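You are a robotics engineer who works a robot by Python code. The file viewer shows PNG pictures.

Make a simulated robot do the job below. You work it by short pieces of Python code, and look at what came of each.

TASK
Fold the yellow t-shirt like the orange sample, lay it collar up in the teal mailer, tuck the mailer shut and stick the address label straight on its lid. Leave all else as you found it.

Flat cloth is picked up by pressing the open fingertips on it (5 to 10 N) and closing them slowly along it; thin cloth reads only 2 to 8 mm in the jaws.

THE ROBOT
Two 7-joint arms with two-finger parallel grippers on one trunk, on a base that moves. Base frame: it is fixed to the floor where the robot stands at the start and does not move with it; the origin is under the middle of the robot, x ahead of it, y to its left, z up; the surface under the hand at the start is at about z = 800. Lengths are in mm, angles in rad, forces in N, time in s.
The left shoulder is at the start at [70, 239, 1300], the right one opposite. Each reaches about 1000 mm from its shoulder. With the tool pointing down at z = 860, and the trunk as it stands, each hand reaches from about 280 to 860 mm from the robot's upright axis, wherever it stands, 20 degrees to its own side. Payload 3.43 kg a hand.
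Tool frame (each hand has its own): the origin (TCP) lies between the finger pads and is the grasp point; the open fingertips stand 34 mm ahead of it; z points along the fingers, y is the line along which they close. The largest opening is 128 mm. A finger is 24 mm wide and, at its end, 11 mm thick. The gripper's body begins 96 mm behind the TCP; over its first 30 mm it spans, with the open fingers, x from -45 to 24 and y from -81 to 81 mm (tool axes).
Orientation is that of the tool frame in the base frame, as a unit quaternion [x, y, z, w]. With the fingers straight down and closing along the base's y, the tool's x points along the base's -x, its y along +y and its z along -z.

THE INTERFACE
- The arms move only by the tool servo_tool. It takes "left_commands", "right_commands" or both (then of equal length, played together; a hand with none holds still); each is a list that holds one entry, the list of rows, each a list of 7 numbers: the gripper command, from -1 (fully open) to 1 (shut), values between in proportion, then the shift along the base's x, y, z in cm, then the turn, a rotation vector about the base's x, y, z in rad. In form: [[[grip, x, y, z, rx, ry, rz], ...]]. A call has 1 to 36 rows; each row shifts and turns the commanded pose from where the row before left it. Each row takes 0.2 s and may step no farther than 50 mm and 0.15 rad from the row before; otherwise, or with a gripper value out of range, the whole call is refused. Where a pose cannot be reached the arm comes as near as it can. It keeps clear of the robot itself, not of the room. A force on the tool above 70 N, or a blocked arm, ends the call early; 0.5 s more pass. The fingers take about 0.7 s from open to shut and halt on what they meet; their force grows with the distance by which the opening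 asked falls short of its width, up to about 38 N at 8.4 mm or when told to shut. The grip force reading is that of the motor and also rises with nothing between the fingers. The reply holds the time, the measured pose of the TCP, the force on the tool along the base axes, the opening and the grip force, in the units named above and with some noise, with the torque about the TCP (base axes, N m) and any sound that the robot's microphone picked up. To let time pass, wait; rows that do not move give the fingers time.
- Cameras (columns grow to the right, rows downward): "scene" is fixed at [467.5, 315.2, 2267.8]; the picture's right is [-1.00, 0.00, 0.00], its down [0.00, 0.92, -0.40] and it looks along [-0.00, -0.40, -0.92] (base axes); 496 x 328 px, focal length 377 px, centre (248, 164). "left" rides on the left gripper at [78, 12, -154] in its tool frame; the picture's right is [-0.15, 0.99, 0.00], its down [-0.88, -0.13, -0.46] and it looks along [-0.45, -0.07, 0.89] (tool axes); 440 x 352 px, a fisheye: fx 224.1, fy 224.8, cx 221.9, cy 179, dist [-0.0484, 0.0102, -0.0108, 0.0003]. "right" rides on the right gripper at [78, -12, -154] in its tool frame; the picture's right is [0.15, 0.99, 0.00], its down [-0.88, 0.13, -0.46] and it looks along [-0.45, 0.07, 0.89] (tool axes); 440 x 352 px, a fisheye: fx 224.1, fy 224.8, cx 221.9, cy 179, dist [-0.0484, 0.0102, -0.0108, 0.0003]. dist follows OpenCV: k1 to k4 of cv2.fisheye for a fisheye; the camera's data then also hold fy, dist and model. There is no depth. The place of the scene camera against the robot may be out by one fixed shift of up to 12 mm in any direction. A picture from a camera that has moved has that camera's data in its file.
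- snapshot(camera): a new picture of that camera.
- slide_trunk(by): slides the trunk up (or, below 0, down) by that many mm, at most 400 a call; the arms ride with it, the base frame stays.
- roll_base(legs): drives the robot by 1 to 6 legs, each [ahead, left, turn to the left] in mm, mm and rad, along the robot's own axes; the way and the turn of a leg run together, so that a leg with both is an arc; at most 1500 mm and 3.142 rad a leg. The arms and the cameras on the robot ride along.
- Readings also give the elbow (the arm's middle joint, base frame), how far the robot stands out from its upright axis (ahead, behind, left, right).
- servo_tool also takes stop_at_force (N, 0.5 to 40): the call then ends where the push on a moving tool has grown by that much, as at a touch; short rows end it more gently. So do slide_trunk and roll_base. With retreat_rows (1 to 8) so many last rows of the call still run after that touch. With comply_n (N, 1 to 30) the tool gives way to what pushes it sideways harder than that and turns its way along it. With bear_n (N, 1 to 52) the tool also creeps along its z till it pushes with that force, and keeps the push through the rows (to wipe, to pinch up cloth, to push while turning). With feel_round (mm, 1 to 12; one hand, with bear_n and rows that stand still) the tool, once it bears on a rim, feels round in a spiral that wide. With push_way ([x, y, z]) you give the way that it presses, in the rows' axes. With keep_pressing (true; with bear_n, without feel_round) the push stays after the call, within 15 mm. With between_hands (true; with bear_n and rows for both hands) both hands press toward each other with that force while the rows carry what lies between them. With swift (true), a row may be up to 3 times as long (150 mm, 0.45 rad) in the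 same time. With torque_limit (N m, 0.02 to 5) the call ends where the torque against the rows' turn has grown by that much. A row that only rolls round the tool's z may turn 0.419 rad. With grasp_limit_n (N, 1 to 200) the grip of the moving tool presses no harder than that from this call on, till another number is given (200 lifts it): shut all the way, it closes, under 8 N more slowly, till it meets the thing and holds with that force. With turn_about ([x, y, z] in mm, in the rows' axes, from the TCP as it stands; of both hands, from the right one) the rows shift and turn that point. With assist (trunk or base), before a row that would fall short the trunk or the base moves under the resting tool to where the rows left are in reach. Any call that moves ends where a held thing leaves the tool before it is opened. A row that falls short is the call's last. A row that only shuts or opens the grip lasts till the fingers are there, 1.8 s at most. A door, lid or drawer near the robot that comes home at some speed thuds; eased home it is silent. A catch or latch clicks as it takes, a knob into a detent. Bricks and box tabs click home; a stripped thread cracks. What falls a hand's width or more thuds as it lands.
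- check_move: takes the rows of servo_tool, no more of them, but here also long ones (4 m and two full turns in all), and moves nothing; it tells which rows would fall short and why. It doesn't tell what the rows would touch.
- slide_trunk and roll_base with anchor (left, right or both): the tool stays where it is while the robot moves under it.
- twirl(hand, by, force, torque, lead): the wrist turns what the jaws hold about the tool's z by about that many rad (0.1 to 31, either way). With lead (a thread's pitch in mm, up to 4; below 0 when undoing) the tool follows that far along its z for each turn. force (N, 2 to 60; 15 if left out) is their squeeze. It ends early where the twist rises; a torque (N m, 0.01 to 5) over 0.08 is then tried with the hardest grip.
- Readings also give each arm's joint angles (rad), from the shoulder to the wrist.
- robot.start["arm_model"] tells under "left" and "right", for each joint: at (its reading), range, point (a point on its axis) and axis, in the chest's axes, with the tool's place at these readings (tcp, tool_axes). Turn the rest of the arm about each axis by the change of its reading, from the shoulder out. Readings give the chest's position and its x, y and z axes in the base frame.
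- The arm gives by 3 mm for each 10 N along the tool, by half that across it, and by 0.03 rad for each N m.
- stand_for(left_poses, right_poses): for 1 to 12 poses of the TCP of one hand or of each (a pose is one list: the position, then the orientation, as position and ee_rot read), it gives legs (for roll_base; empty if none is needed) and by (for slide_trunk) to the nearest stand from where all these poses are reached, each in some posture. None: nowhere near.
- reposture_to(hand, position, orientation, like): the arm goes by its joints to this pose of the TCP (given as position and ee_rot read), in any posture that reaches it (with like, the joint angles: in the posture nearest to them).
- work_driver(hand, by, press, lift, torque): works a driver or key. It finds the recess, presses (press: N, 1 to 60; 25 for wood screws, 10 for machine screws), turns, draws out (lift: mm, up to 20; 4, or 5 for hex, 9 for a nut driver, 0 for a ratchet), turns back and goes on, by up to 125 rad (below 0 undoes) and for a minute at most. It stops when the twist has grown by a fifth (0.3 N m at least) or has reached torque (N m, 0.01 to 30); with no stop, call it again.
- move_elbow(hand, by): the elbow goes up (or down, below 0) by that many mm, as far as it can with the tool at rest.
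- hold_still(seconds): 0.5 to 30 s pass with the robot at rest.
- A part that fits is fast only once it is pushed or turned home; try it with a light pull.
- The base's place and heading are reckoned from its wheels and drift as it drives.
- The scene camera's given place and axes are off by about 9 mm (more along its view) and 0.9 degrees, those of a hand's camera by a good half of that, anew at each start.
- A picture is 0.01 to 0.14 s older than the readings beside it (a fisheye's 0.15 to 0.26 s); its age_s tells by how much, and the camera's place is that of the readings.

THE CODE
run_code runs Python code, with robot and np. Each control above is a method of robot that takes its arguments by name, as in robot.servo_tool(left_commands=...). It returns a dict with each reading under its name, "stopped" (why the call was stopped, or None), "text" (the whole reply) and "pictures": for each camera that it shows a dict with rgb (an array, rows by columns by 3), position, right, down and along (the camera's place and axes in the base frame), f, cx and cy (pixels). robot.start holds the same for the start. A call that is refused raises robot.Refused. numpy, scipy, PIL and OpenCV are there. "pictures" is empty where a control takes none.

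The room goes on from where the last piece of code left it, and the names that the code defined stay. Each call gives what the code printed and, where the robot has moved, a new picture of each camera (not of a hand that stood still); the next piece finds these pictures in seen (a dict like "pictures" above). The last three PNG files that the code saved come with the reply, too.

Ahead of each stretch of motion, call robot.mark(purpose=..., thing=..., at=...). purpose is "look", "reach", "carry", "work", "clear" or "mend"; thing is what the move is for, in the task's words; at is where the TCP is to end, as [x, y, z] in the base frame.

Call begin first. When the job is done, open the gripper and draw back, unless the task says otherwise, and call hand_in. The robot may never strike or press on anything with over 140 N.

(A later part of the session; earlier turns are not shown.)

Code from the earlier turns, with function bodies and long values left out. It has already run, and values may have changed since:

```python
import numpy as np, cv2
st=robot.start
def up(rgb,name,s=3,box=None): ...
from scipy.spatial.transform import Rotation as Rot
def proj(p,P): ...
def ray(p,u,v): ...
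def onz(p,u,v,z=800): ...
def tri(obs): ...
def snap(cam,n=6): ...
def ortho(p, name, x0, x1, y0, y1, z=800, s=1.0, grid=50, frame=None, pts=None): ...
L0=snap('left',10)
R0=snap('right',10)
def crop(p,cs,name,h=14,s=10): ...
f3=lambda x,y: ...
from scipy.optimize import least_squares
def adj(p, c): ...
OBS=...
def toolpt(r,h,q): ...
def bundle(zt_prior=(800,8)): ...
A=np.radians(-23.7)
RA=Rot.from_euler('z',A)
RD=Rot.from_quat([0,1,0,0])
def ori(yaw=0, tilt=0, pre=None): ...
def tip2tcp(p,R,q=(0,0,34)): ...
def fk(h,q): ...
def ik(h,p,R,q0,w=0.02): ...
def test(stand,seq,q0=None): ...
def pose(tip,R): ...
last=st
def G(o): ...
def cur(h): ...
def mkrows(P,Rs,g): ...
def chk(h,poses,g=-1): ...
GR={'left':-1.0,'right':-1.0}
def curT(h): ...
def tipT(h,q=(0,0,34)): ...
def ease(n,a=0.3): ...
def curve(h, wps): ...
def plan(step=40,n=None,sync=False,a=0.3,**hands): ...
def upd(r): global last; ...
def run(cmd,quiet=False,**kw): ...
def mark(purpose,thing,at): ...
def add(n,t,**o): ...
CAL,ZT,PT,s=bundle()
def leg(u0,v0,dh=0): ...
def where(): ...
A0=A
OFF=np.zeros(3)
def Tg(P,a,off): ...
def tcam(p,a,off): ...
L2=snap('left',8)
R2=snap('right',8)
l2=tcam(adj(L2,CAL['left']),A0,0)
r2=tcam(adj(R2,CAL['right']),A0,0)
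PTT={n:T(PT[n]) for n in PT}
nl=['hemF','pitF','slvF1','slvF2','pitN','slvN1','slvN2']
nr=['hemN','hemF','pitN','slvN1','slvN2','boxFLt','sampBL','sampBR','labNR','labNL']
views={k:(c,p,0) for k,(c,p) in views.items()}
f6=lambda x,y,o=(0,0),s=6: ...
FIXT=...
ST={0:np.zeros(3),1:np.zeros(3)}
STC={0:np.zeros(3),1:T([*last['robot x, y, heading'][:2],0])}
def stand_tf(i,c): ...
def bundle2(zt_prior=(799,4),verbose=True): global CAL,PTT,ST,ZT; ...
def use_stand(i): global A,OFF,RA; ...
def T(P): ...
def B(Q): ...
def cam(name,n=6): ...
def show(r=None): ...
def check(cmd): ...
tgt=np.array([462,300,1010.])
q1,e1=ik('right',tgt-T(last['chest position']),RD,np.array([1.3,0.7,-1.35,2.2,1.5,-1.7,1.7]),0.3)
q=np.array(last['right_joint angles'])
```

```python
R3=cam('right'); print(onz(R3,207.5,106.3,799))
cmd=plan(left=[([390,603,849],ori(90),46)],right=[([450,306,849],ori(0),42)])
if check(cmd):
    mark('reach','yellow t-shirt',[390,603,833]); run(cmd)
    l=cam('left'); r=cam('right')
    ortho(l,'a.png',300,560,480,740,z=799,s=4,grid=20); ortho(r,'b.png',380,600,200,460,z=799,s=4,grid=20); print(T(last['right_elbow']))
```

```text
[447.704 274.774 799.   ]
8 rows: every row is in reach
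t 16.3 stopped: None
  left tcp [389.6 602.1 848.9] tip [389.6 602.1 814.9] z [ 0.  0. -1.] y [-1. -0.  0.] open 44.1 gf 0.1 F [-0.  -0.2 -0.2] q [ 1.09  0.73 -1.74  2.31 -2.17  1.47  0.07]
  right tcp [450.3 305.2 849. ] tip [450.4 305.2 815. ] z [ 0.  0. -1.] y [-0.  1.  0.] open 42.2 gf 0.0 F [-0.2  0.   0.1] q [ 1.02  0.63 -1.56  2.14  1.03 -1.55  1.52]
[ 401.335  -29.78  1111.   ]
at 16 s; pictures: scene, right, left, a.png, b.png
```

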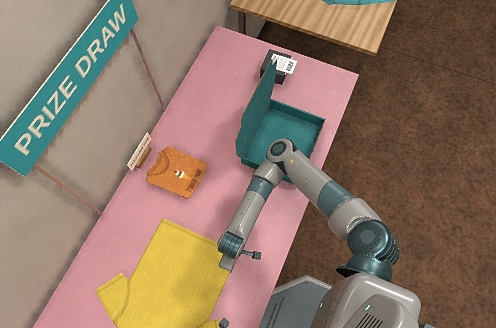

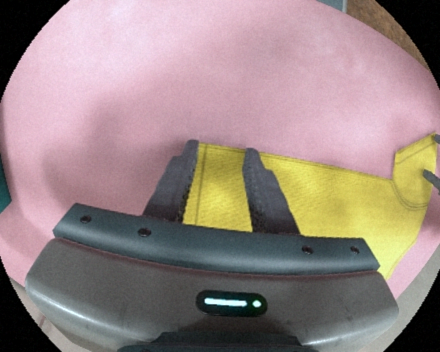

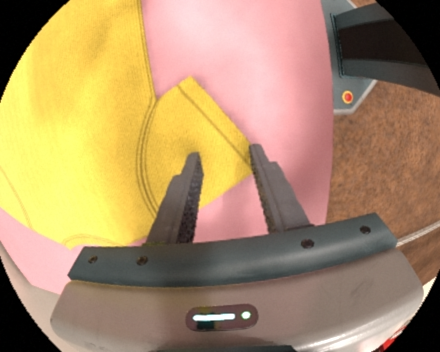

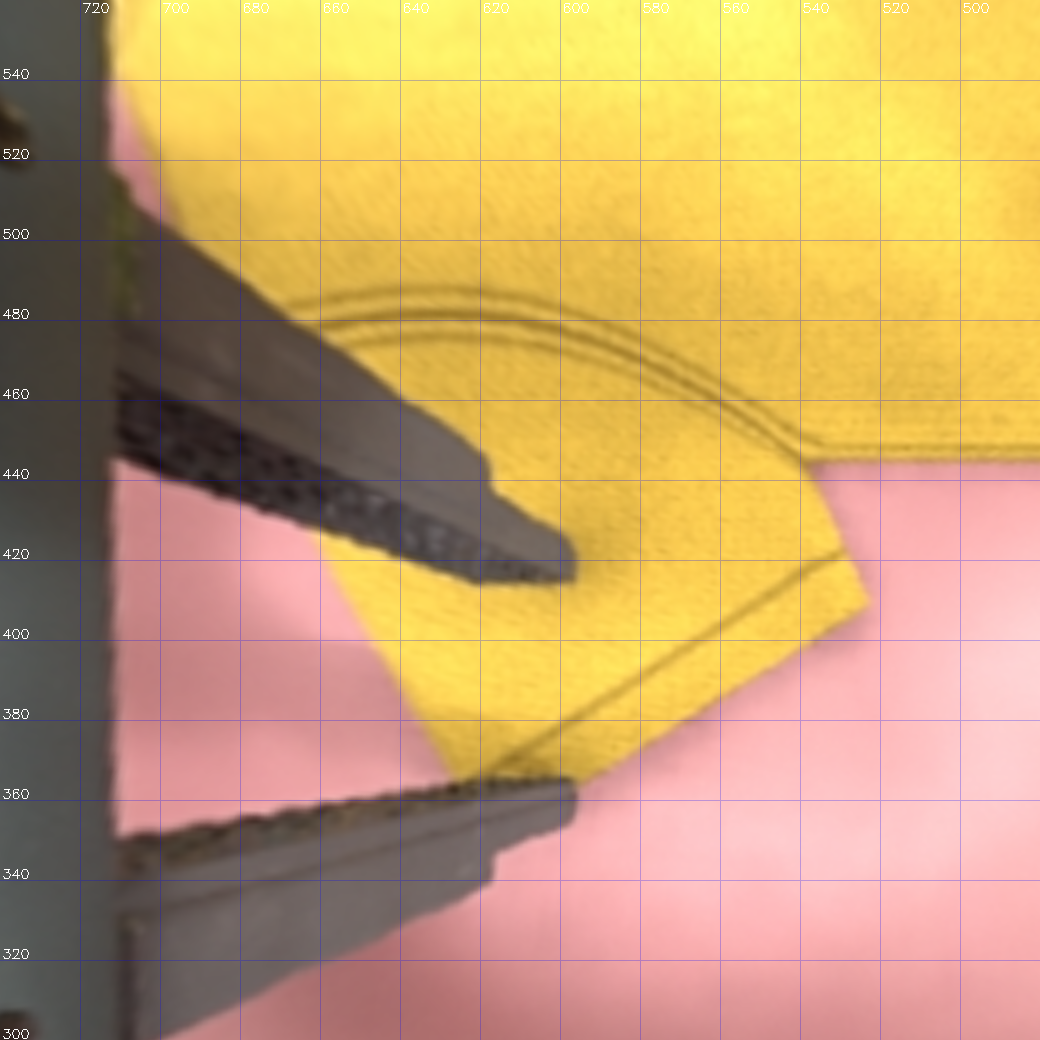

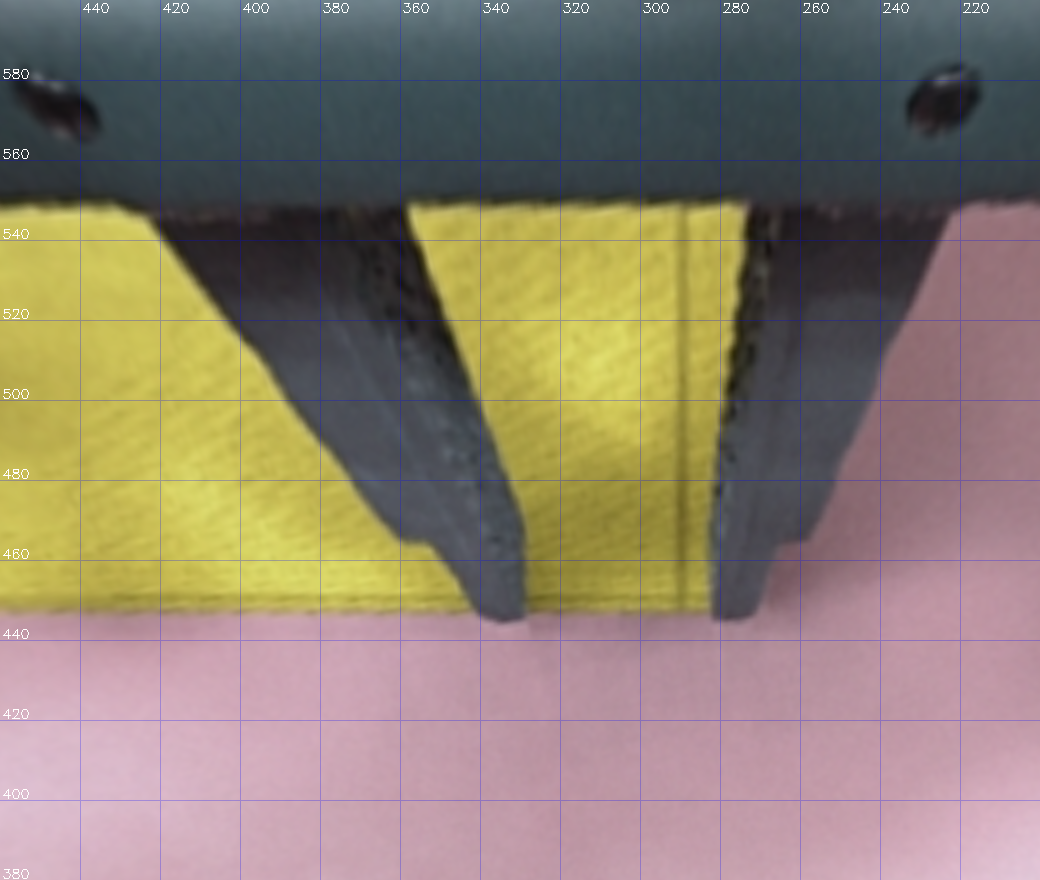

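```python
def vecB(d): return Tg(np.asarray(d,float),-A,0)
def row(g,d=(0,0,0),w=(0,0,0)): return [float(g)]+[float(x) for x in vecB(d)/10]+[float(x) for x in vecB(w)]
def pinch(spec,force=7,nwait=5,nclose=8):
    # spec: hand:(tip target, shift while closing)
    cmd={}
    for h,(tp,sh) in spec.items():
        g0=GR[h]; d=np.array(tp,float)-tipT(h)
        rows=[row(g0,d*[1,1,0.7]),row(g0,d*[0,0,0.3])]+[row(g0)]*nwait
        for i in range(1,nclose+1): rows.append(row(g0+(1-g0)*i/nclose,np.array(sh,float)/nclose))
        rows+=[row(1)]*2
        cmd[h+'_commands']=[rows]
    return run(cmd,bear_n=force)
mark('reach','yellow t-shirt',[413,606,833])
pinch({'left':([392,606,801],[21,0,0]),'right':([452,308,801],[0,20,0])})
l=cam('left'); r=cam('right'); up(l['rgb'],'a.png',4,(80,20,360,260)); up(r['rgb'],'b.png',4,(120,60,440,260))
```

```text
t 19.9 stopped: None
  left tcp [412.7 605.7 836. ] tip [412.8 605.8 802. ] z [ 0.  0. -1.] y [-1. -0. -0.] open 3.2 gf 38.3 F [-1.7 -0.   6.6] q [ 1.09  0.73 -1.73  2.23 -2.16  1.43 -0.  ]
  right tcp [451.  327.6 836.6] tip [451.2 327.5 802.6] z [ 0.01 -0.   -1.  ] y [-0.  1. -0.] open 4.8 gf 4.5 F [-0.6 -1.7  7.6] q [ 1.    0.57 -1.56  2.1   1.   -1.56  1.54]
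at 20 s; pictures: scene, right, left, a.png, b.png
```

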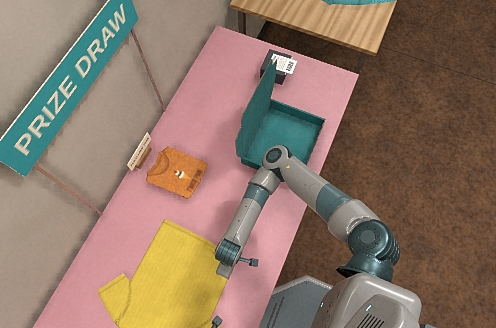

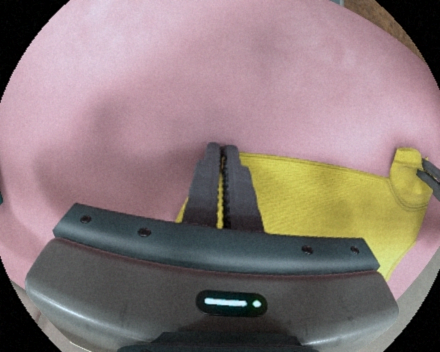

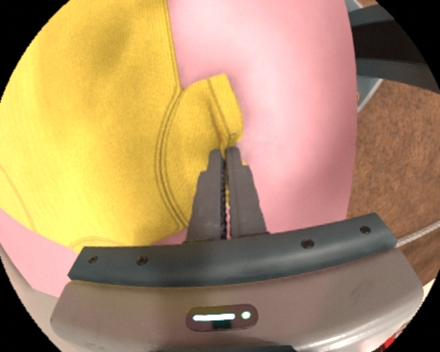

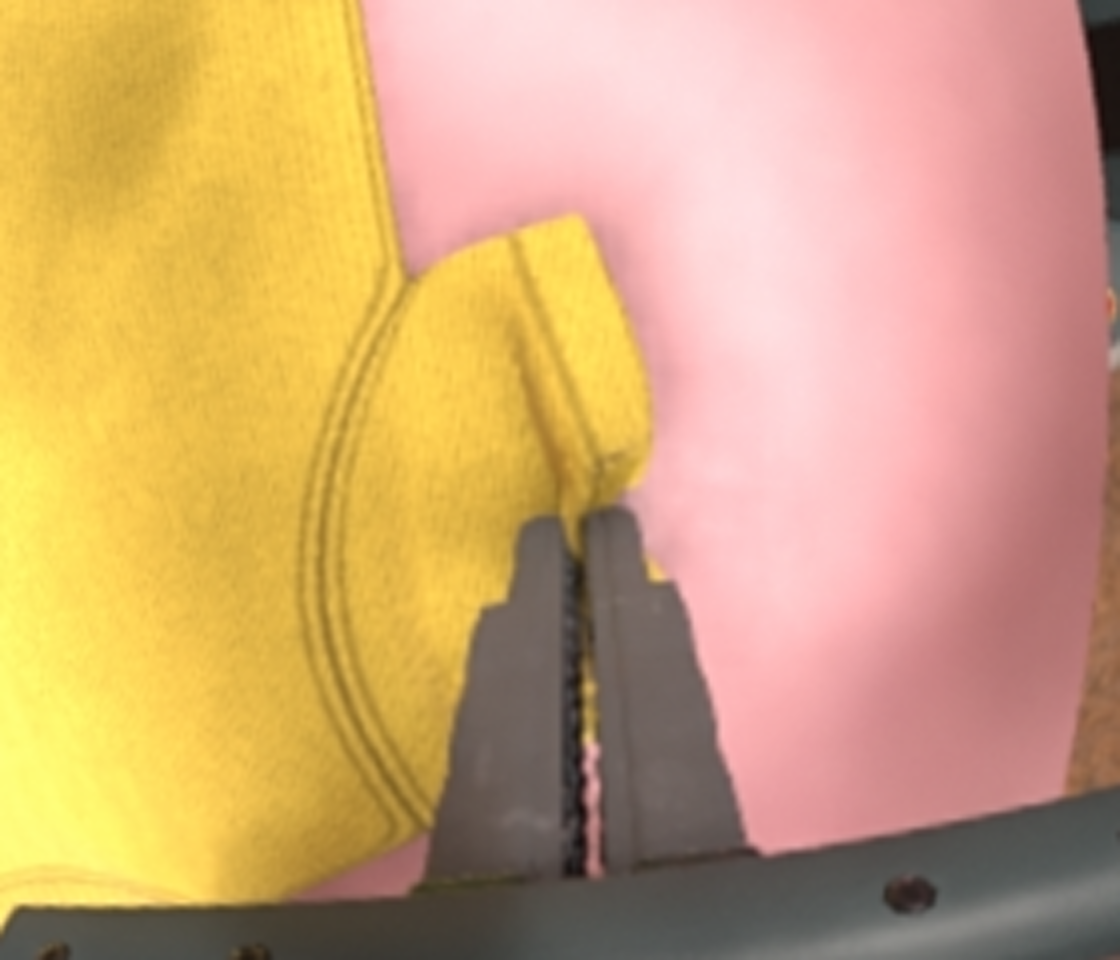

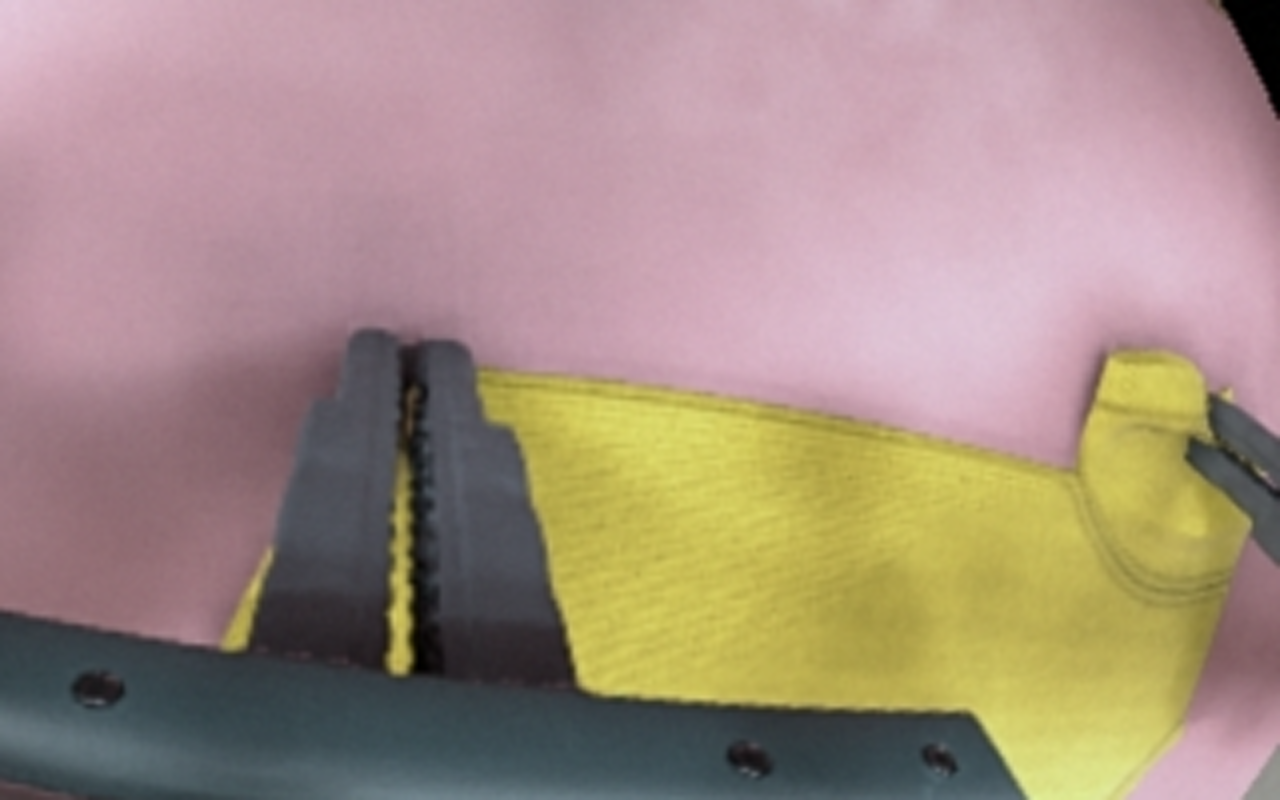

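```python
def now():
    r=robot.snapshot(camera='scene'); upd({k:v for k,v in r.items() if k!='pictures'}); show()
now()
s=cam('scene'); ortho(s,'a.png',320,920,200,760,z=800,s=2,grid=50)
ortho(l,'b.png',320,920,200,760,z=800,s=2,grid=50)
```

```text
t 19.9 stopped: None
  left tcp [412.7 605.7 836. ] tip [412.8 605.8 802. ] z [ 0.  0. -1.] y [-1. -0. -0.] open 3.2 gf 38.3 F [-1.7 -0.   6.6] q [ 1.09  0.73 -1.73  2.23 -2.16  1.43 -0.  ]
  right tcp [451.  327.6 836.6] tip [451.2 327.5 802.6] z [ 0.01 -0.   -1.  ] y [-0.  1. -0.] open 4.8 gf 4.5 F [-0.6 -1.7  7.6] q [ 1.    0.57 -1.56  2.1   1.   -1.56  1.54]
   ['taken']
at 20 s; pictures: a.png, b.png
```

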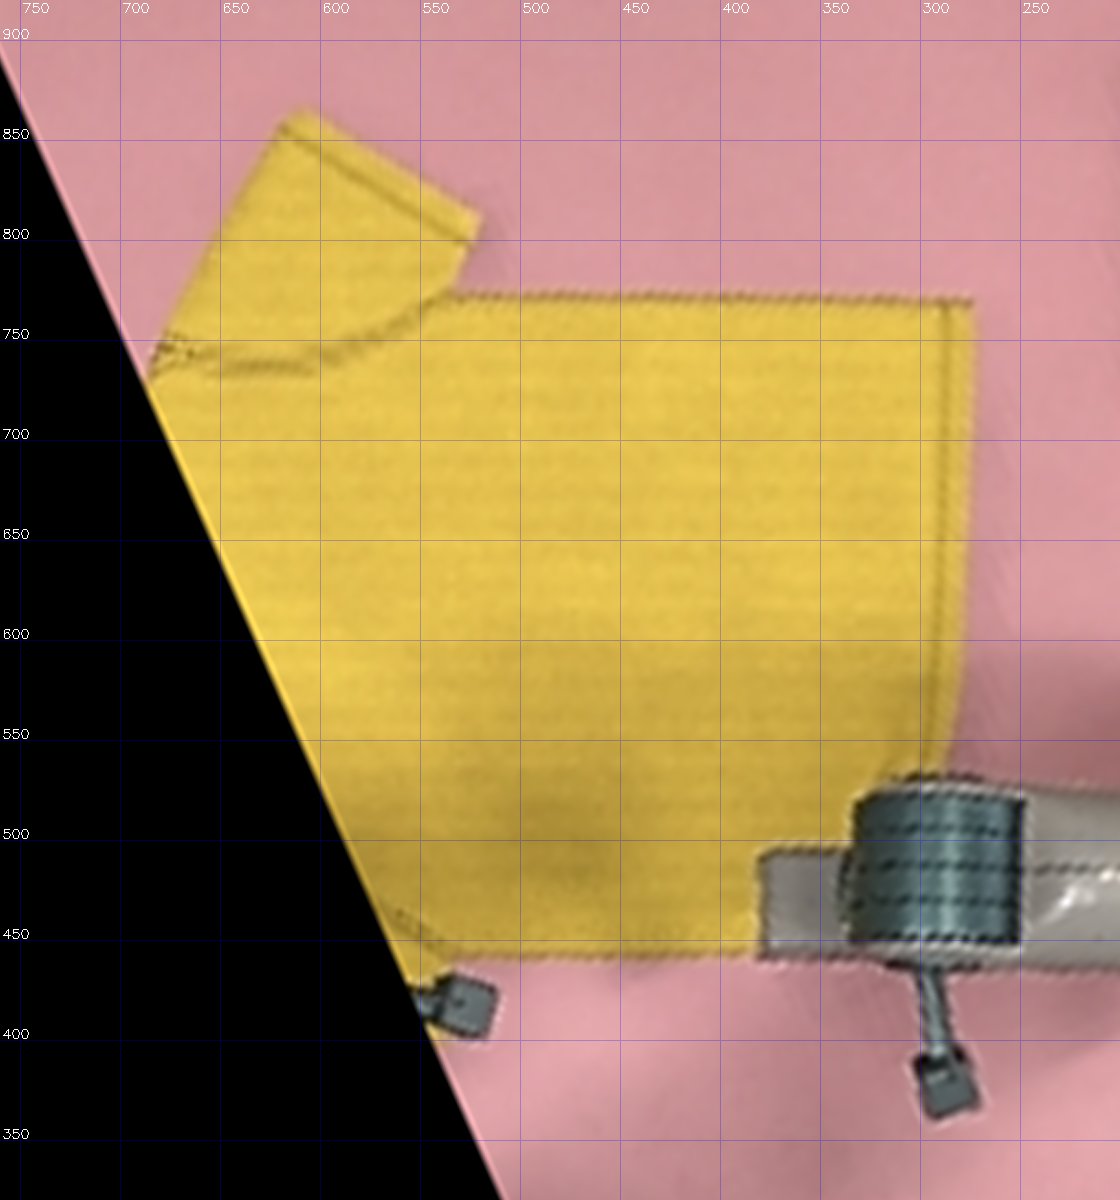

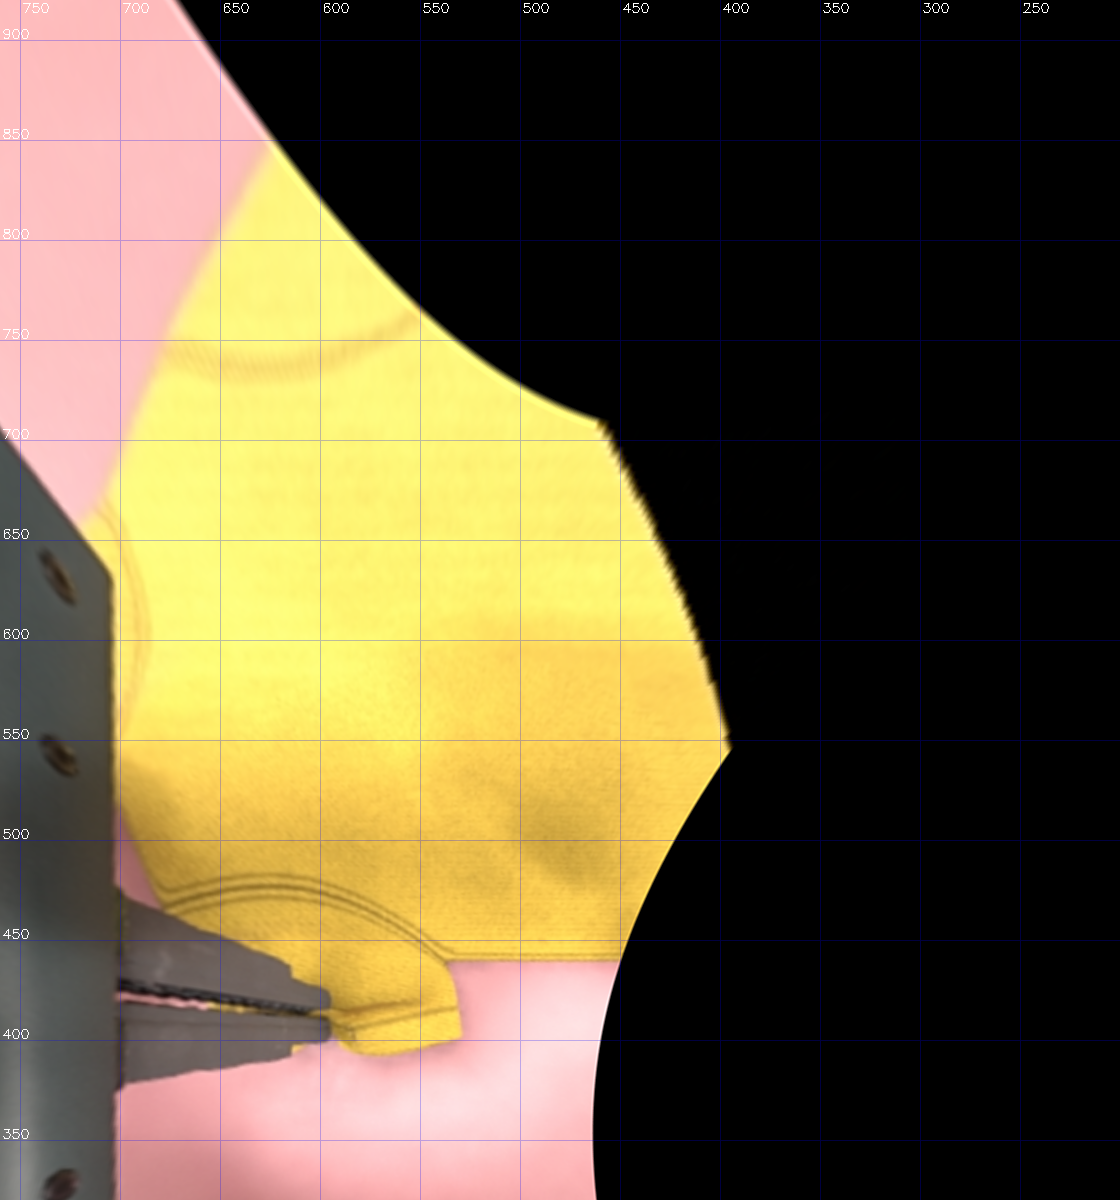

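```python
def W(tip,R,o=None): return (tip2tcp(tip,R),R,o)
oL=lambda t:ori(90,pre=[0,t,0]); oR=lambda t:ori(0,pre=[0,t,0])
full=plan(step=22,sync=True,left=[W([438,606,848],oL(5)),W([515,606,886],oL(17)),W([588,606,850],oL(28)),W([610,606,816],oL(32))],
 right=[W([466,327,830],oR(8)),W([512,327,850],oR(24)),W([552,327,836],oR(40)),W([566,327,820],oR(47))])
check(full)
cmd=plan(step=22,sync=True,left=[W([438,606,848],oL(5)),W([515,606,886],oL(17))],right=[W([466,327,830],oR(8)),W([512,327,850],oR(24))])
if check(cmd):
    mark('work','yellow t-shirt',tip2tcp([610,606,816],oL(32))); run(cmd)
    l=cam('left'); r=cam('right'); s=cam('scene'); up(l['rgb'],'a.png',3); up(r['rgb'],'b.png',3);ortho(s,'c.png',320,920,200,760,z=800,s=1.5,grid=50)
```

```text
17 rows: every row is in reach
9 rows: every row is in reach
t 22.2 stopped: None
  left tcp [525.2 606.4 916.5] tip [515.5 606.2 883.9] z [-0.29 -0.   -0.96] y [-0.96 -0.    0.29] open 3.2 gf 38.3 F [-0.3  0.2 -0.1] q [ 1.28  0.63 -1.58  1.8  -1.58  1.56 -0.41]
  right tcp [525.8 328.  878.2] tip [511.7 328.  847.2] z [-0.41 -0.   -0.91] y [ 0.  1. -0.] open 3.0 gf 37.7 F [-2.4 -0.9 -0.1] q [ 1.12  0.46 -1.43  1.6   1.54 -1.69  1.14]
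at 23 s; pictures: scene, right, left, a.png, b.png, c.png
```

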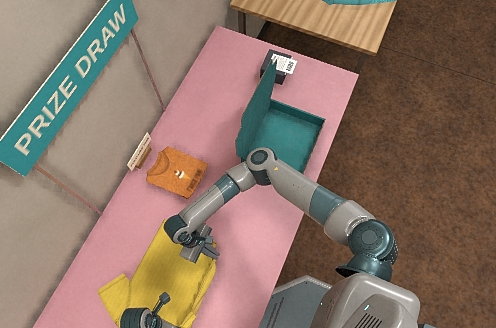

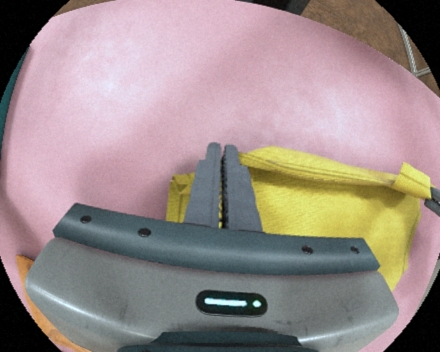

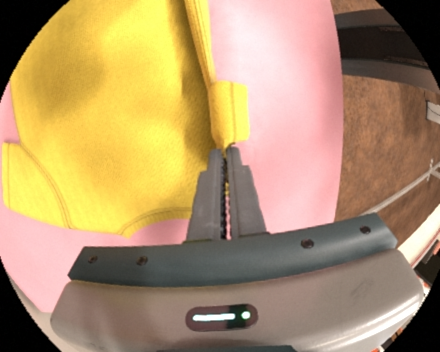

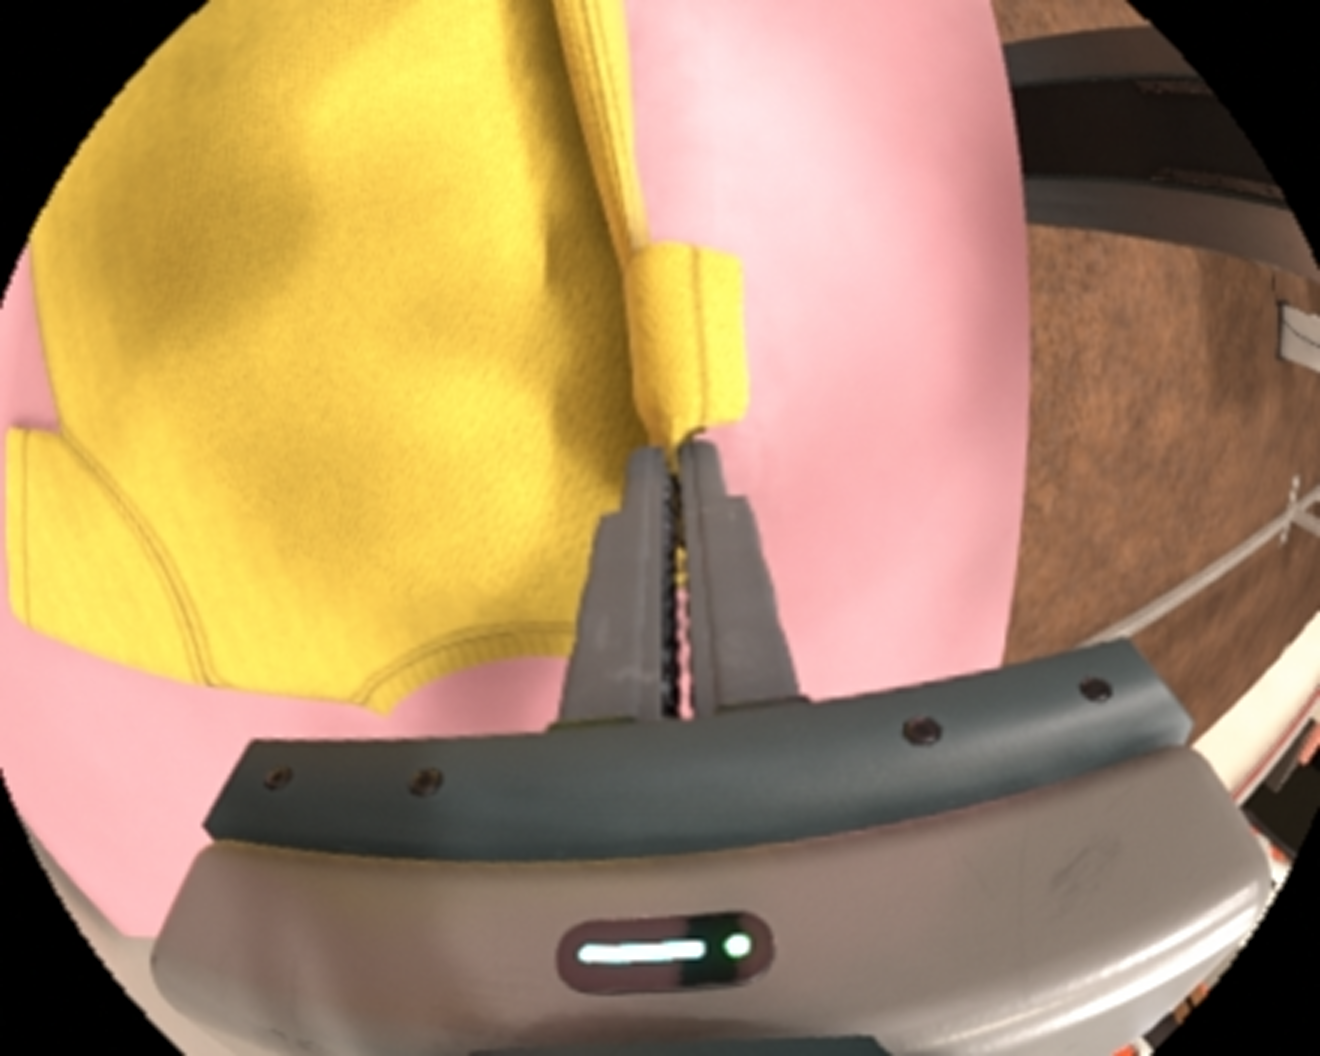

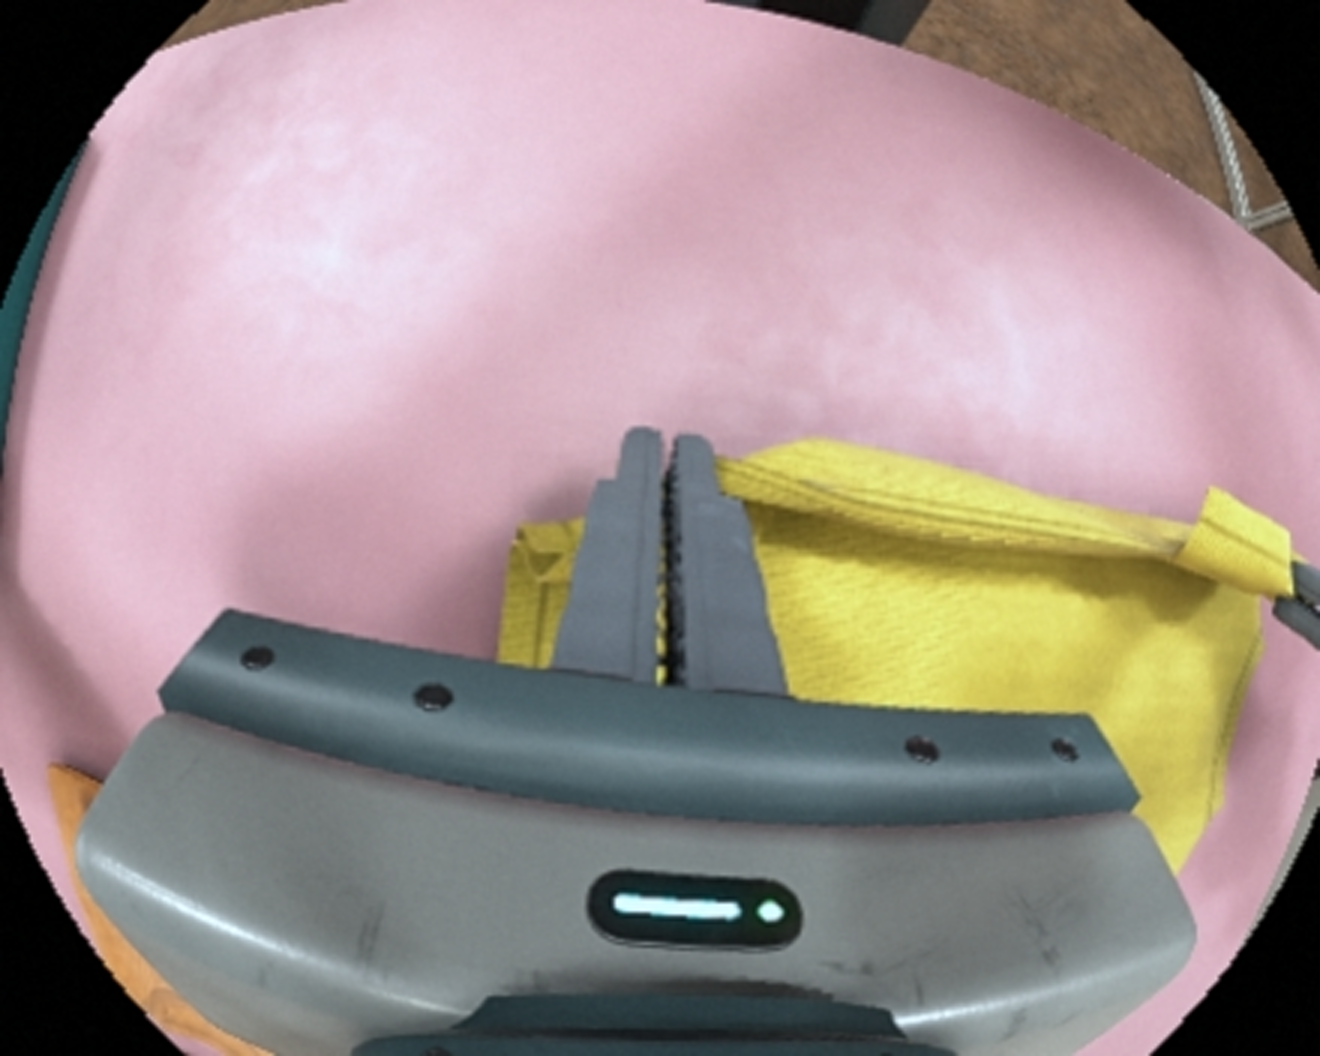

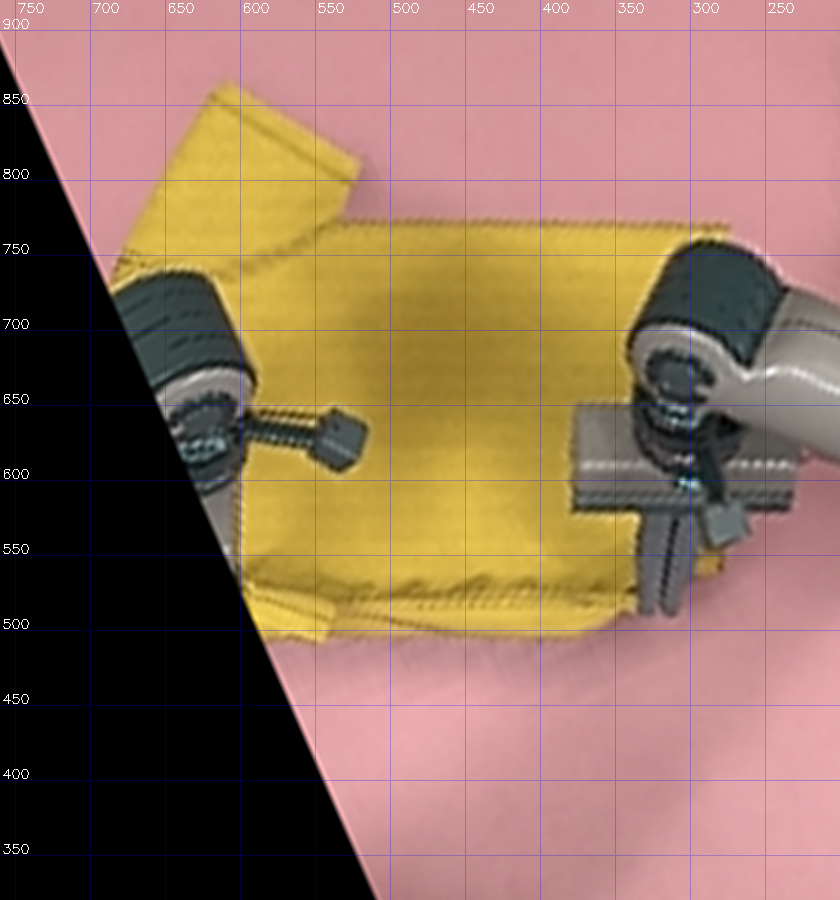

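```python
cmd=plan(step=22,sync=True,left=[W([586,606,858],oL(28)),W([612,606,820],oL(33))],right=[W([556,324,840],oR(42)),W([574,320,822],oR(52))])
if check(cmd):
    run(cmd)
    l=cam('left'); r=cam('right'); s=cam('scene'); up(l['rgb'],'a.png',3); up(r['rgb'],'b.png',3);ortho(s,'c.png',420,920,200,760,z=803,s=2,grid=50)
```

```text
10 rows: right hand would fall short: row 10 (row 10: joint 6 at its end (1 is at the shoulder); short by 3.0 mm and 0.017 rad; the last pose is in reach with the trunk moved by -50.0 mm; with assist the robot looks for a place from which the rows are in reach)
at 23 s; pictures: scene
```

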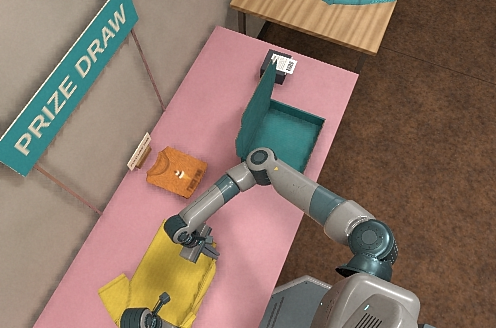

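```python
cmd=plan(step=22,sync=True,left=[W([586,606,858],oL(28)),W([612,606,820],oL(33))],right=[W([556,324,840],oR(40)),W([573,320,822],oR(47))])
if check(cmd):
    run(cmd)
    l=cam('left'); r=cam('right'); s=cam('scene'); up(l['rgb'],'a.png',3); up(r['rgb'],'b.png',3);ortho(s,'c.png',420,920,200,760,z=803,s=2,grid=50)
```

```text
9 rows: every row is in reach
t 25.8 stopped: None
  left tcp [631.2 605.8 848.4] tip [612.6 605.9 820. ] z [-0.55  0.   -0.84] y [-0.84  0.    0.55] open 3.2 gf 38.0 F [-0.3  0.3  0.9] q [ 1.23  0.29 -1.6   0.89 -1.43  1.74 -0.97]
  right tcp [598.8 319.2 845. ] tip [573.9 319.2 821.8] z [-0.73  0.   -0.68] y [ 0.  1. -0.] open 3.0 gf 38.4 F [-3.8 -0.5  1.2] q [ 1.16  0.12 -1.54  0.63  1.76 -1.93  0.56]
at 26 s; pictures: scene, right, left, a.png, b.png, c.png
```

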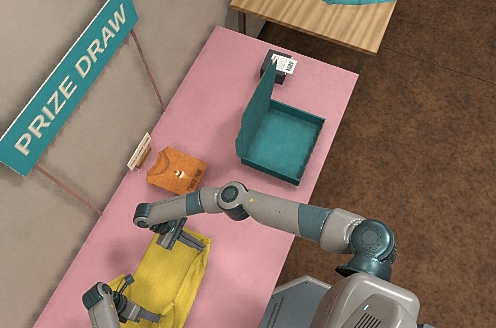

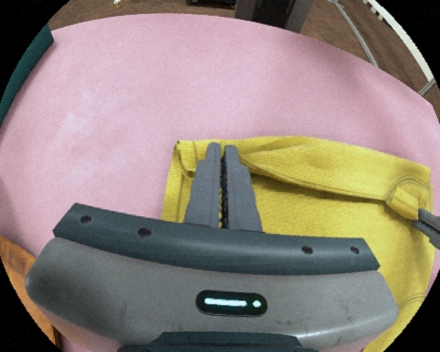

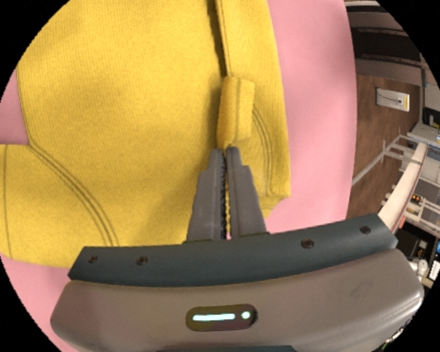

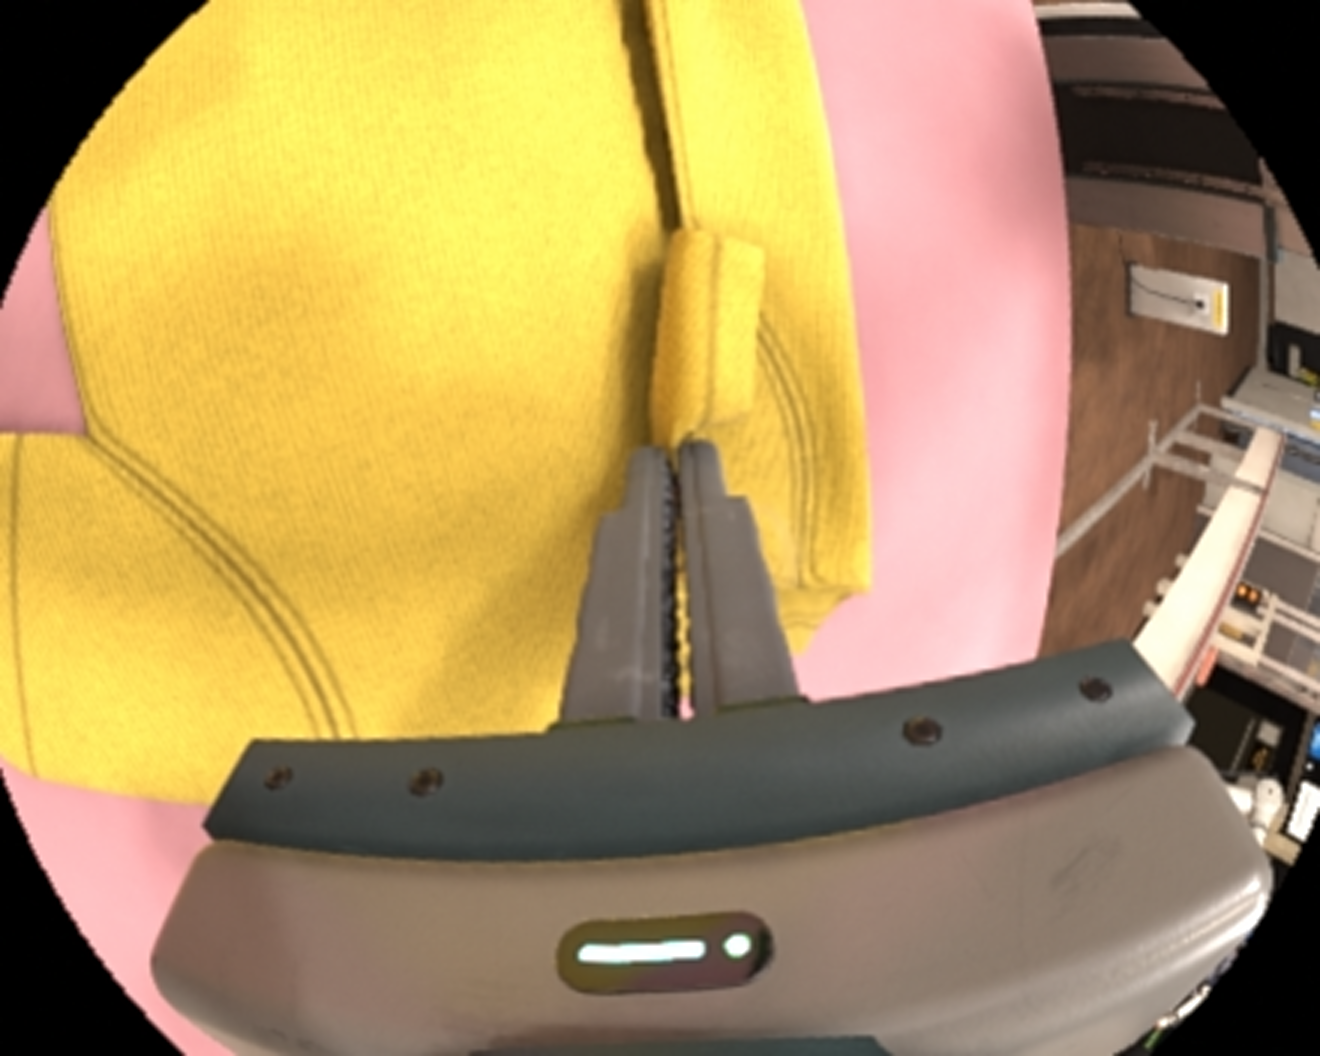

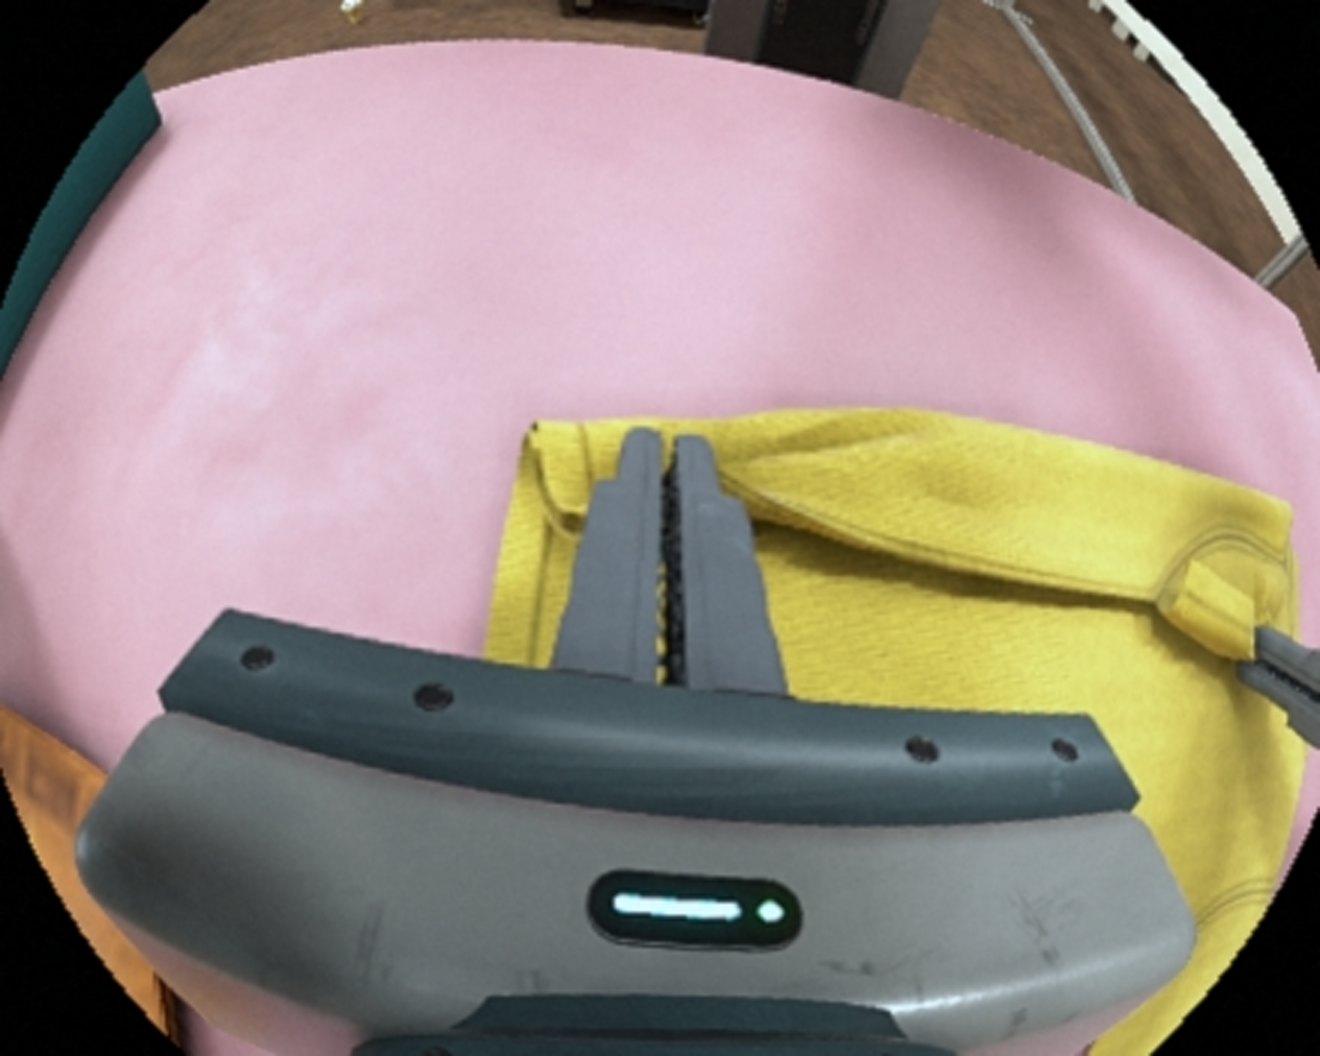

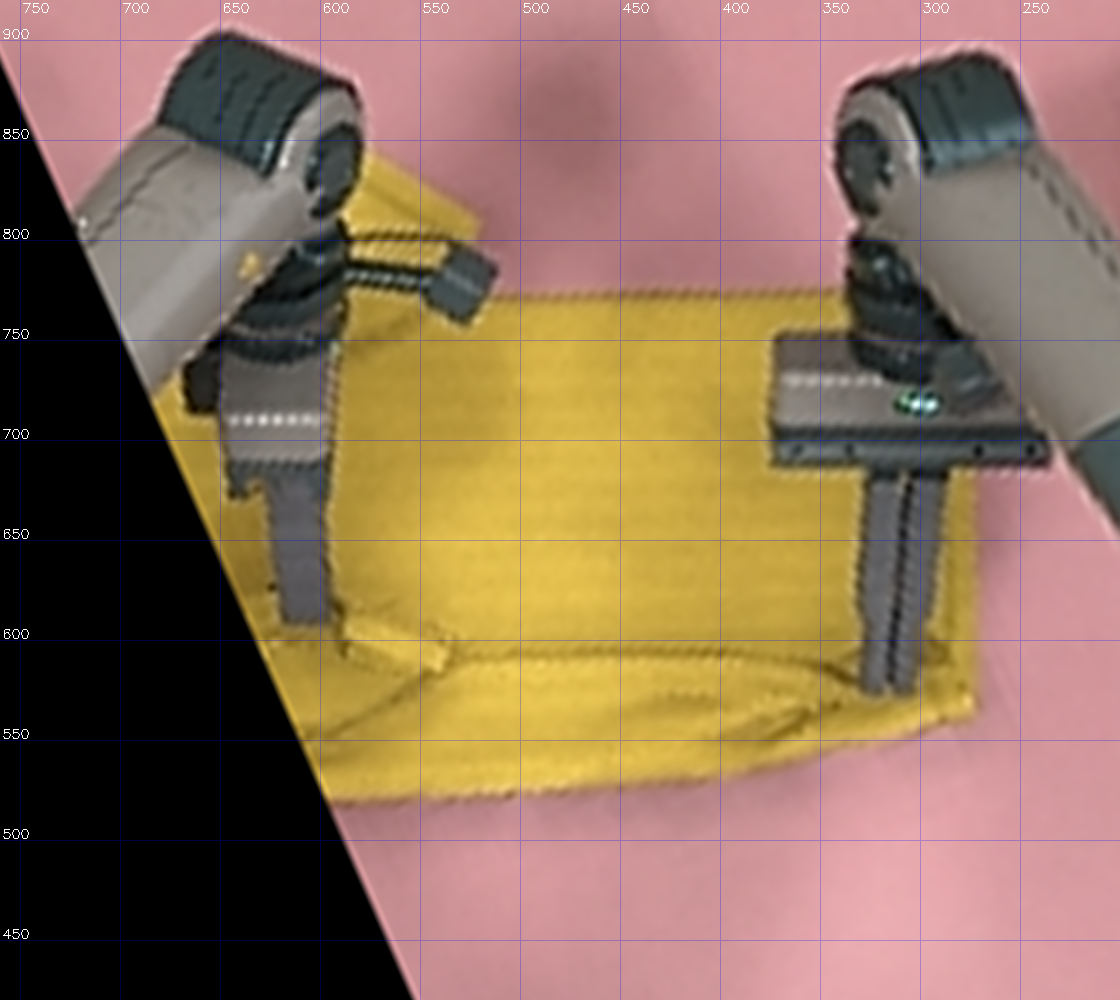

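```python
r=cam('right',16); up(r['rgb'],'a.png',9,(150,120,300,230))
s=cam('scene',16); ortho(s,'b.png',480,680,240,460,z=803,s=5,grid=20)
ortho(l,'c.png',460,760,480,760,z=803,s=3.5,grid=20)
for q in [(535,421),(640,419),(880,407),(1100,452),(1290,503),(575,530),(487,650)]: print(onz(r,*f3(*q),803).round(0))
```

```text
[555. 274. 803.]
[549. 310. 803.]
[526. 399. 803.]
[521. 514. 803.]
[509. 714. 803.]
[592. 294. 803.]
[634. 273. 803.]
at 26 s; pictures: a.png, b.png, c.png
```

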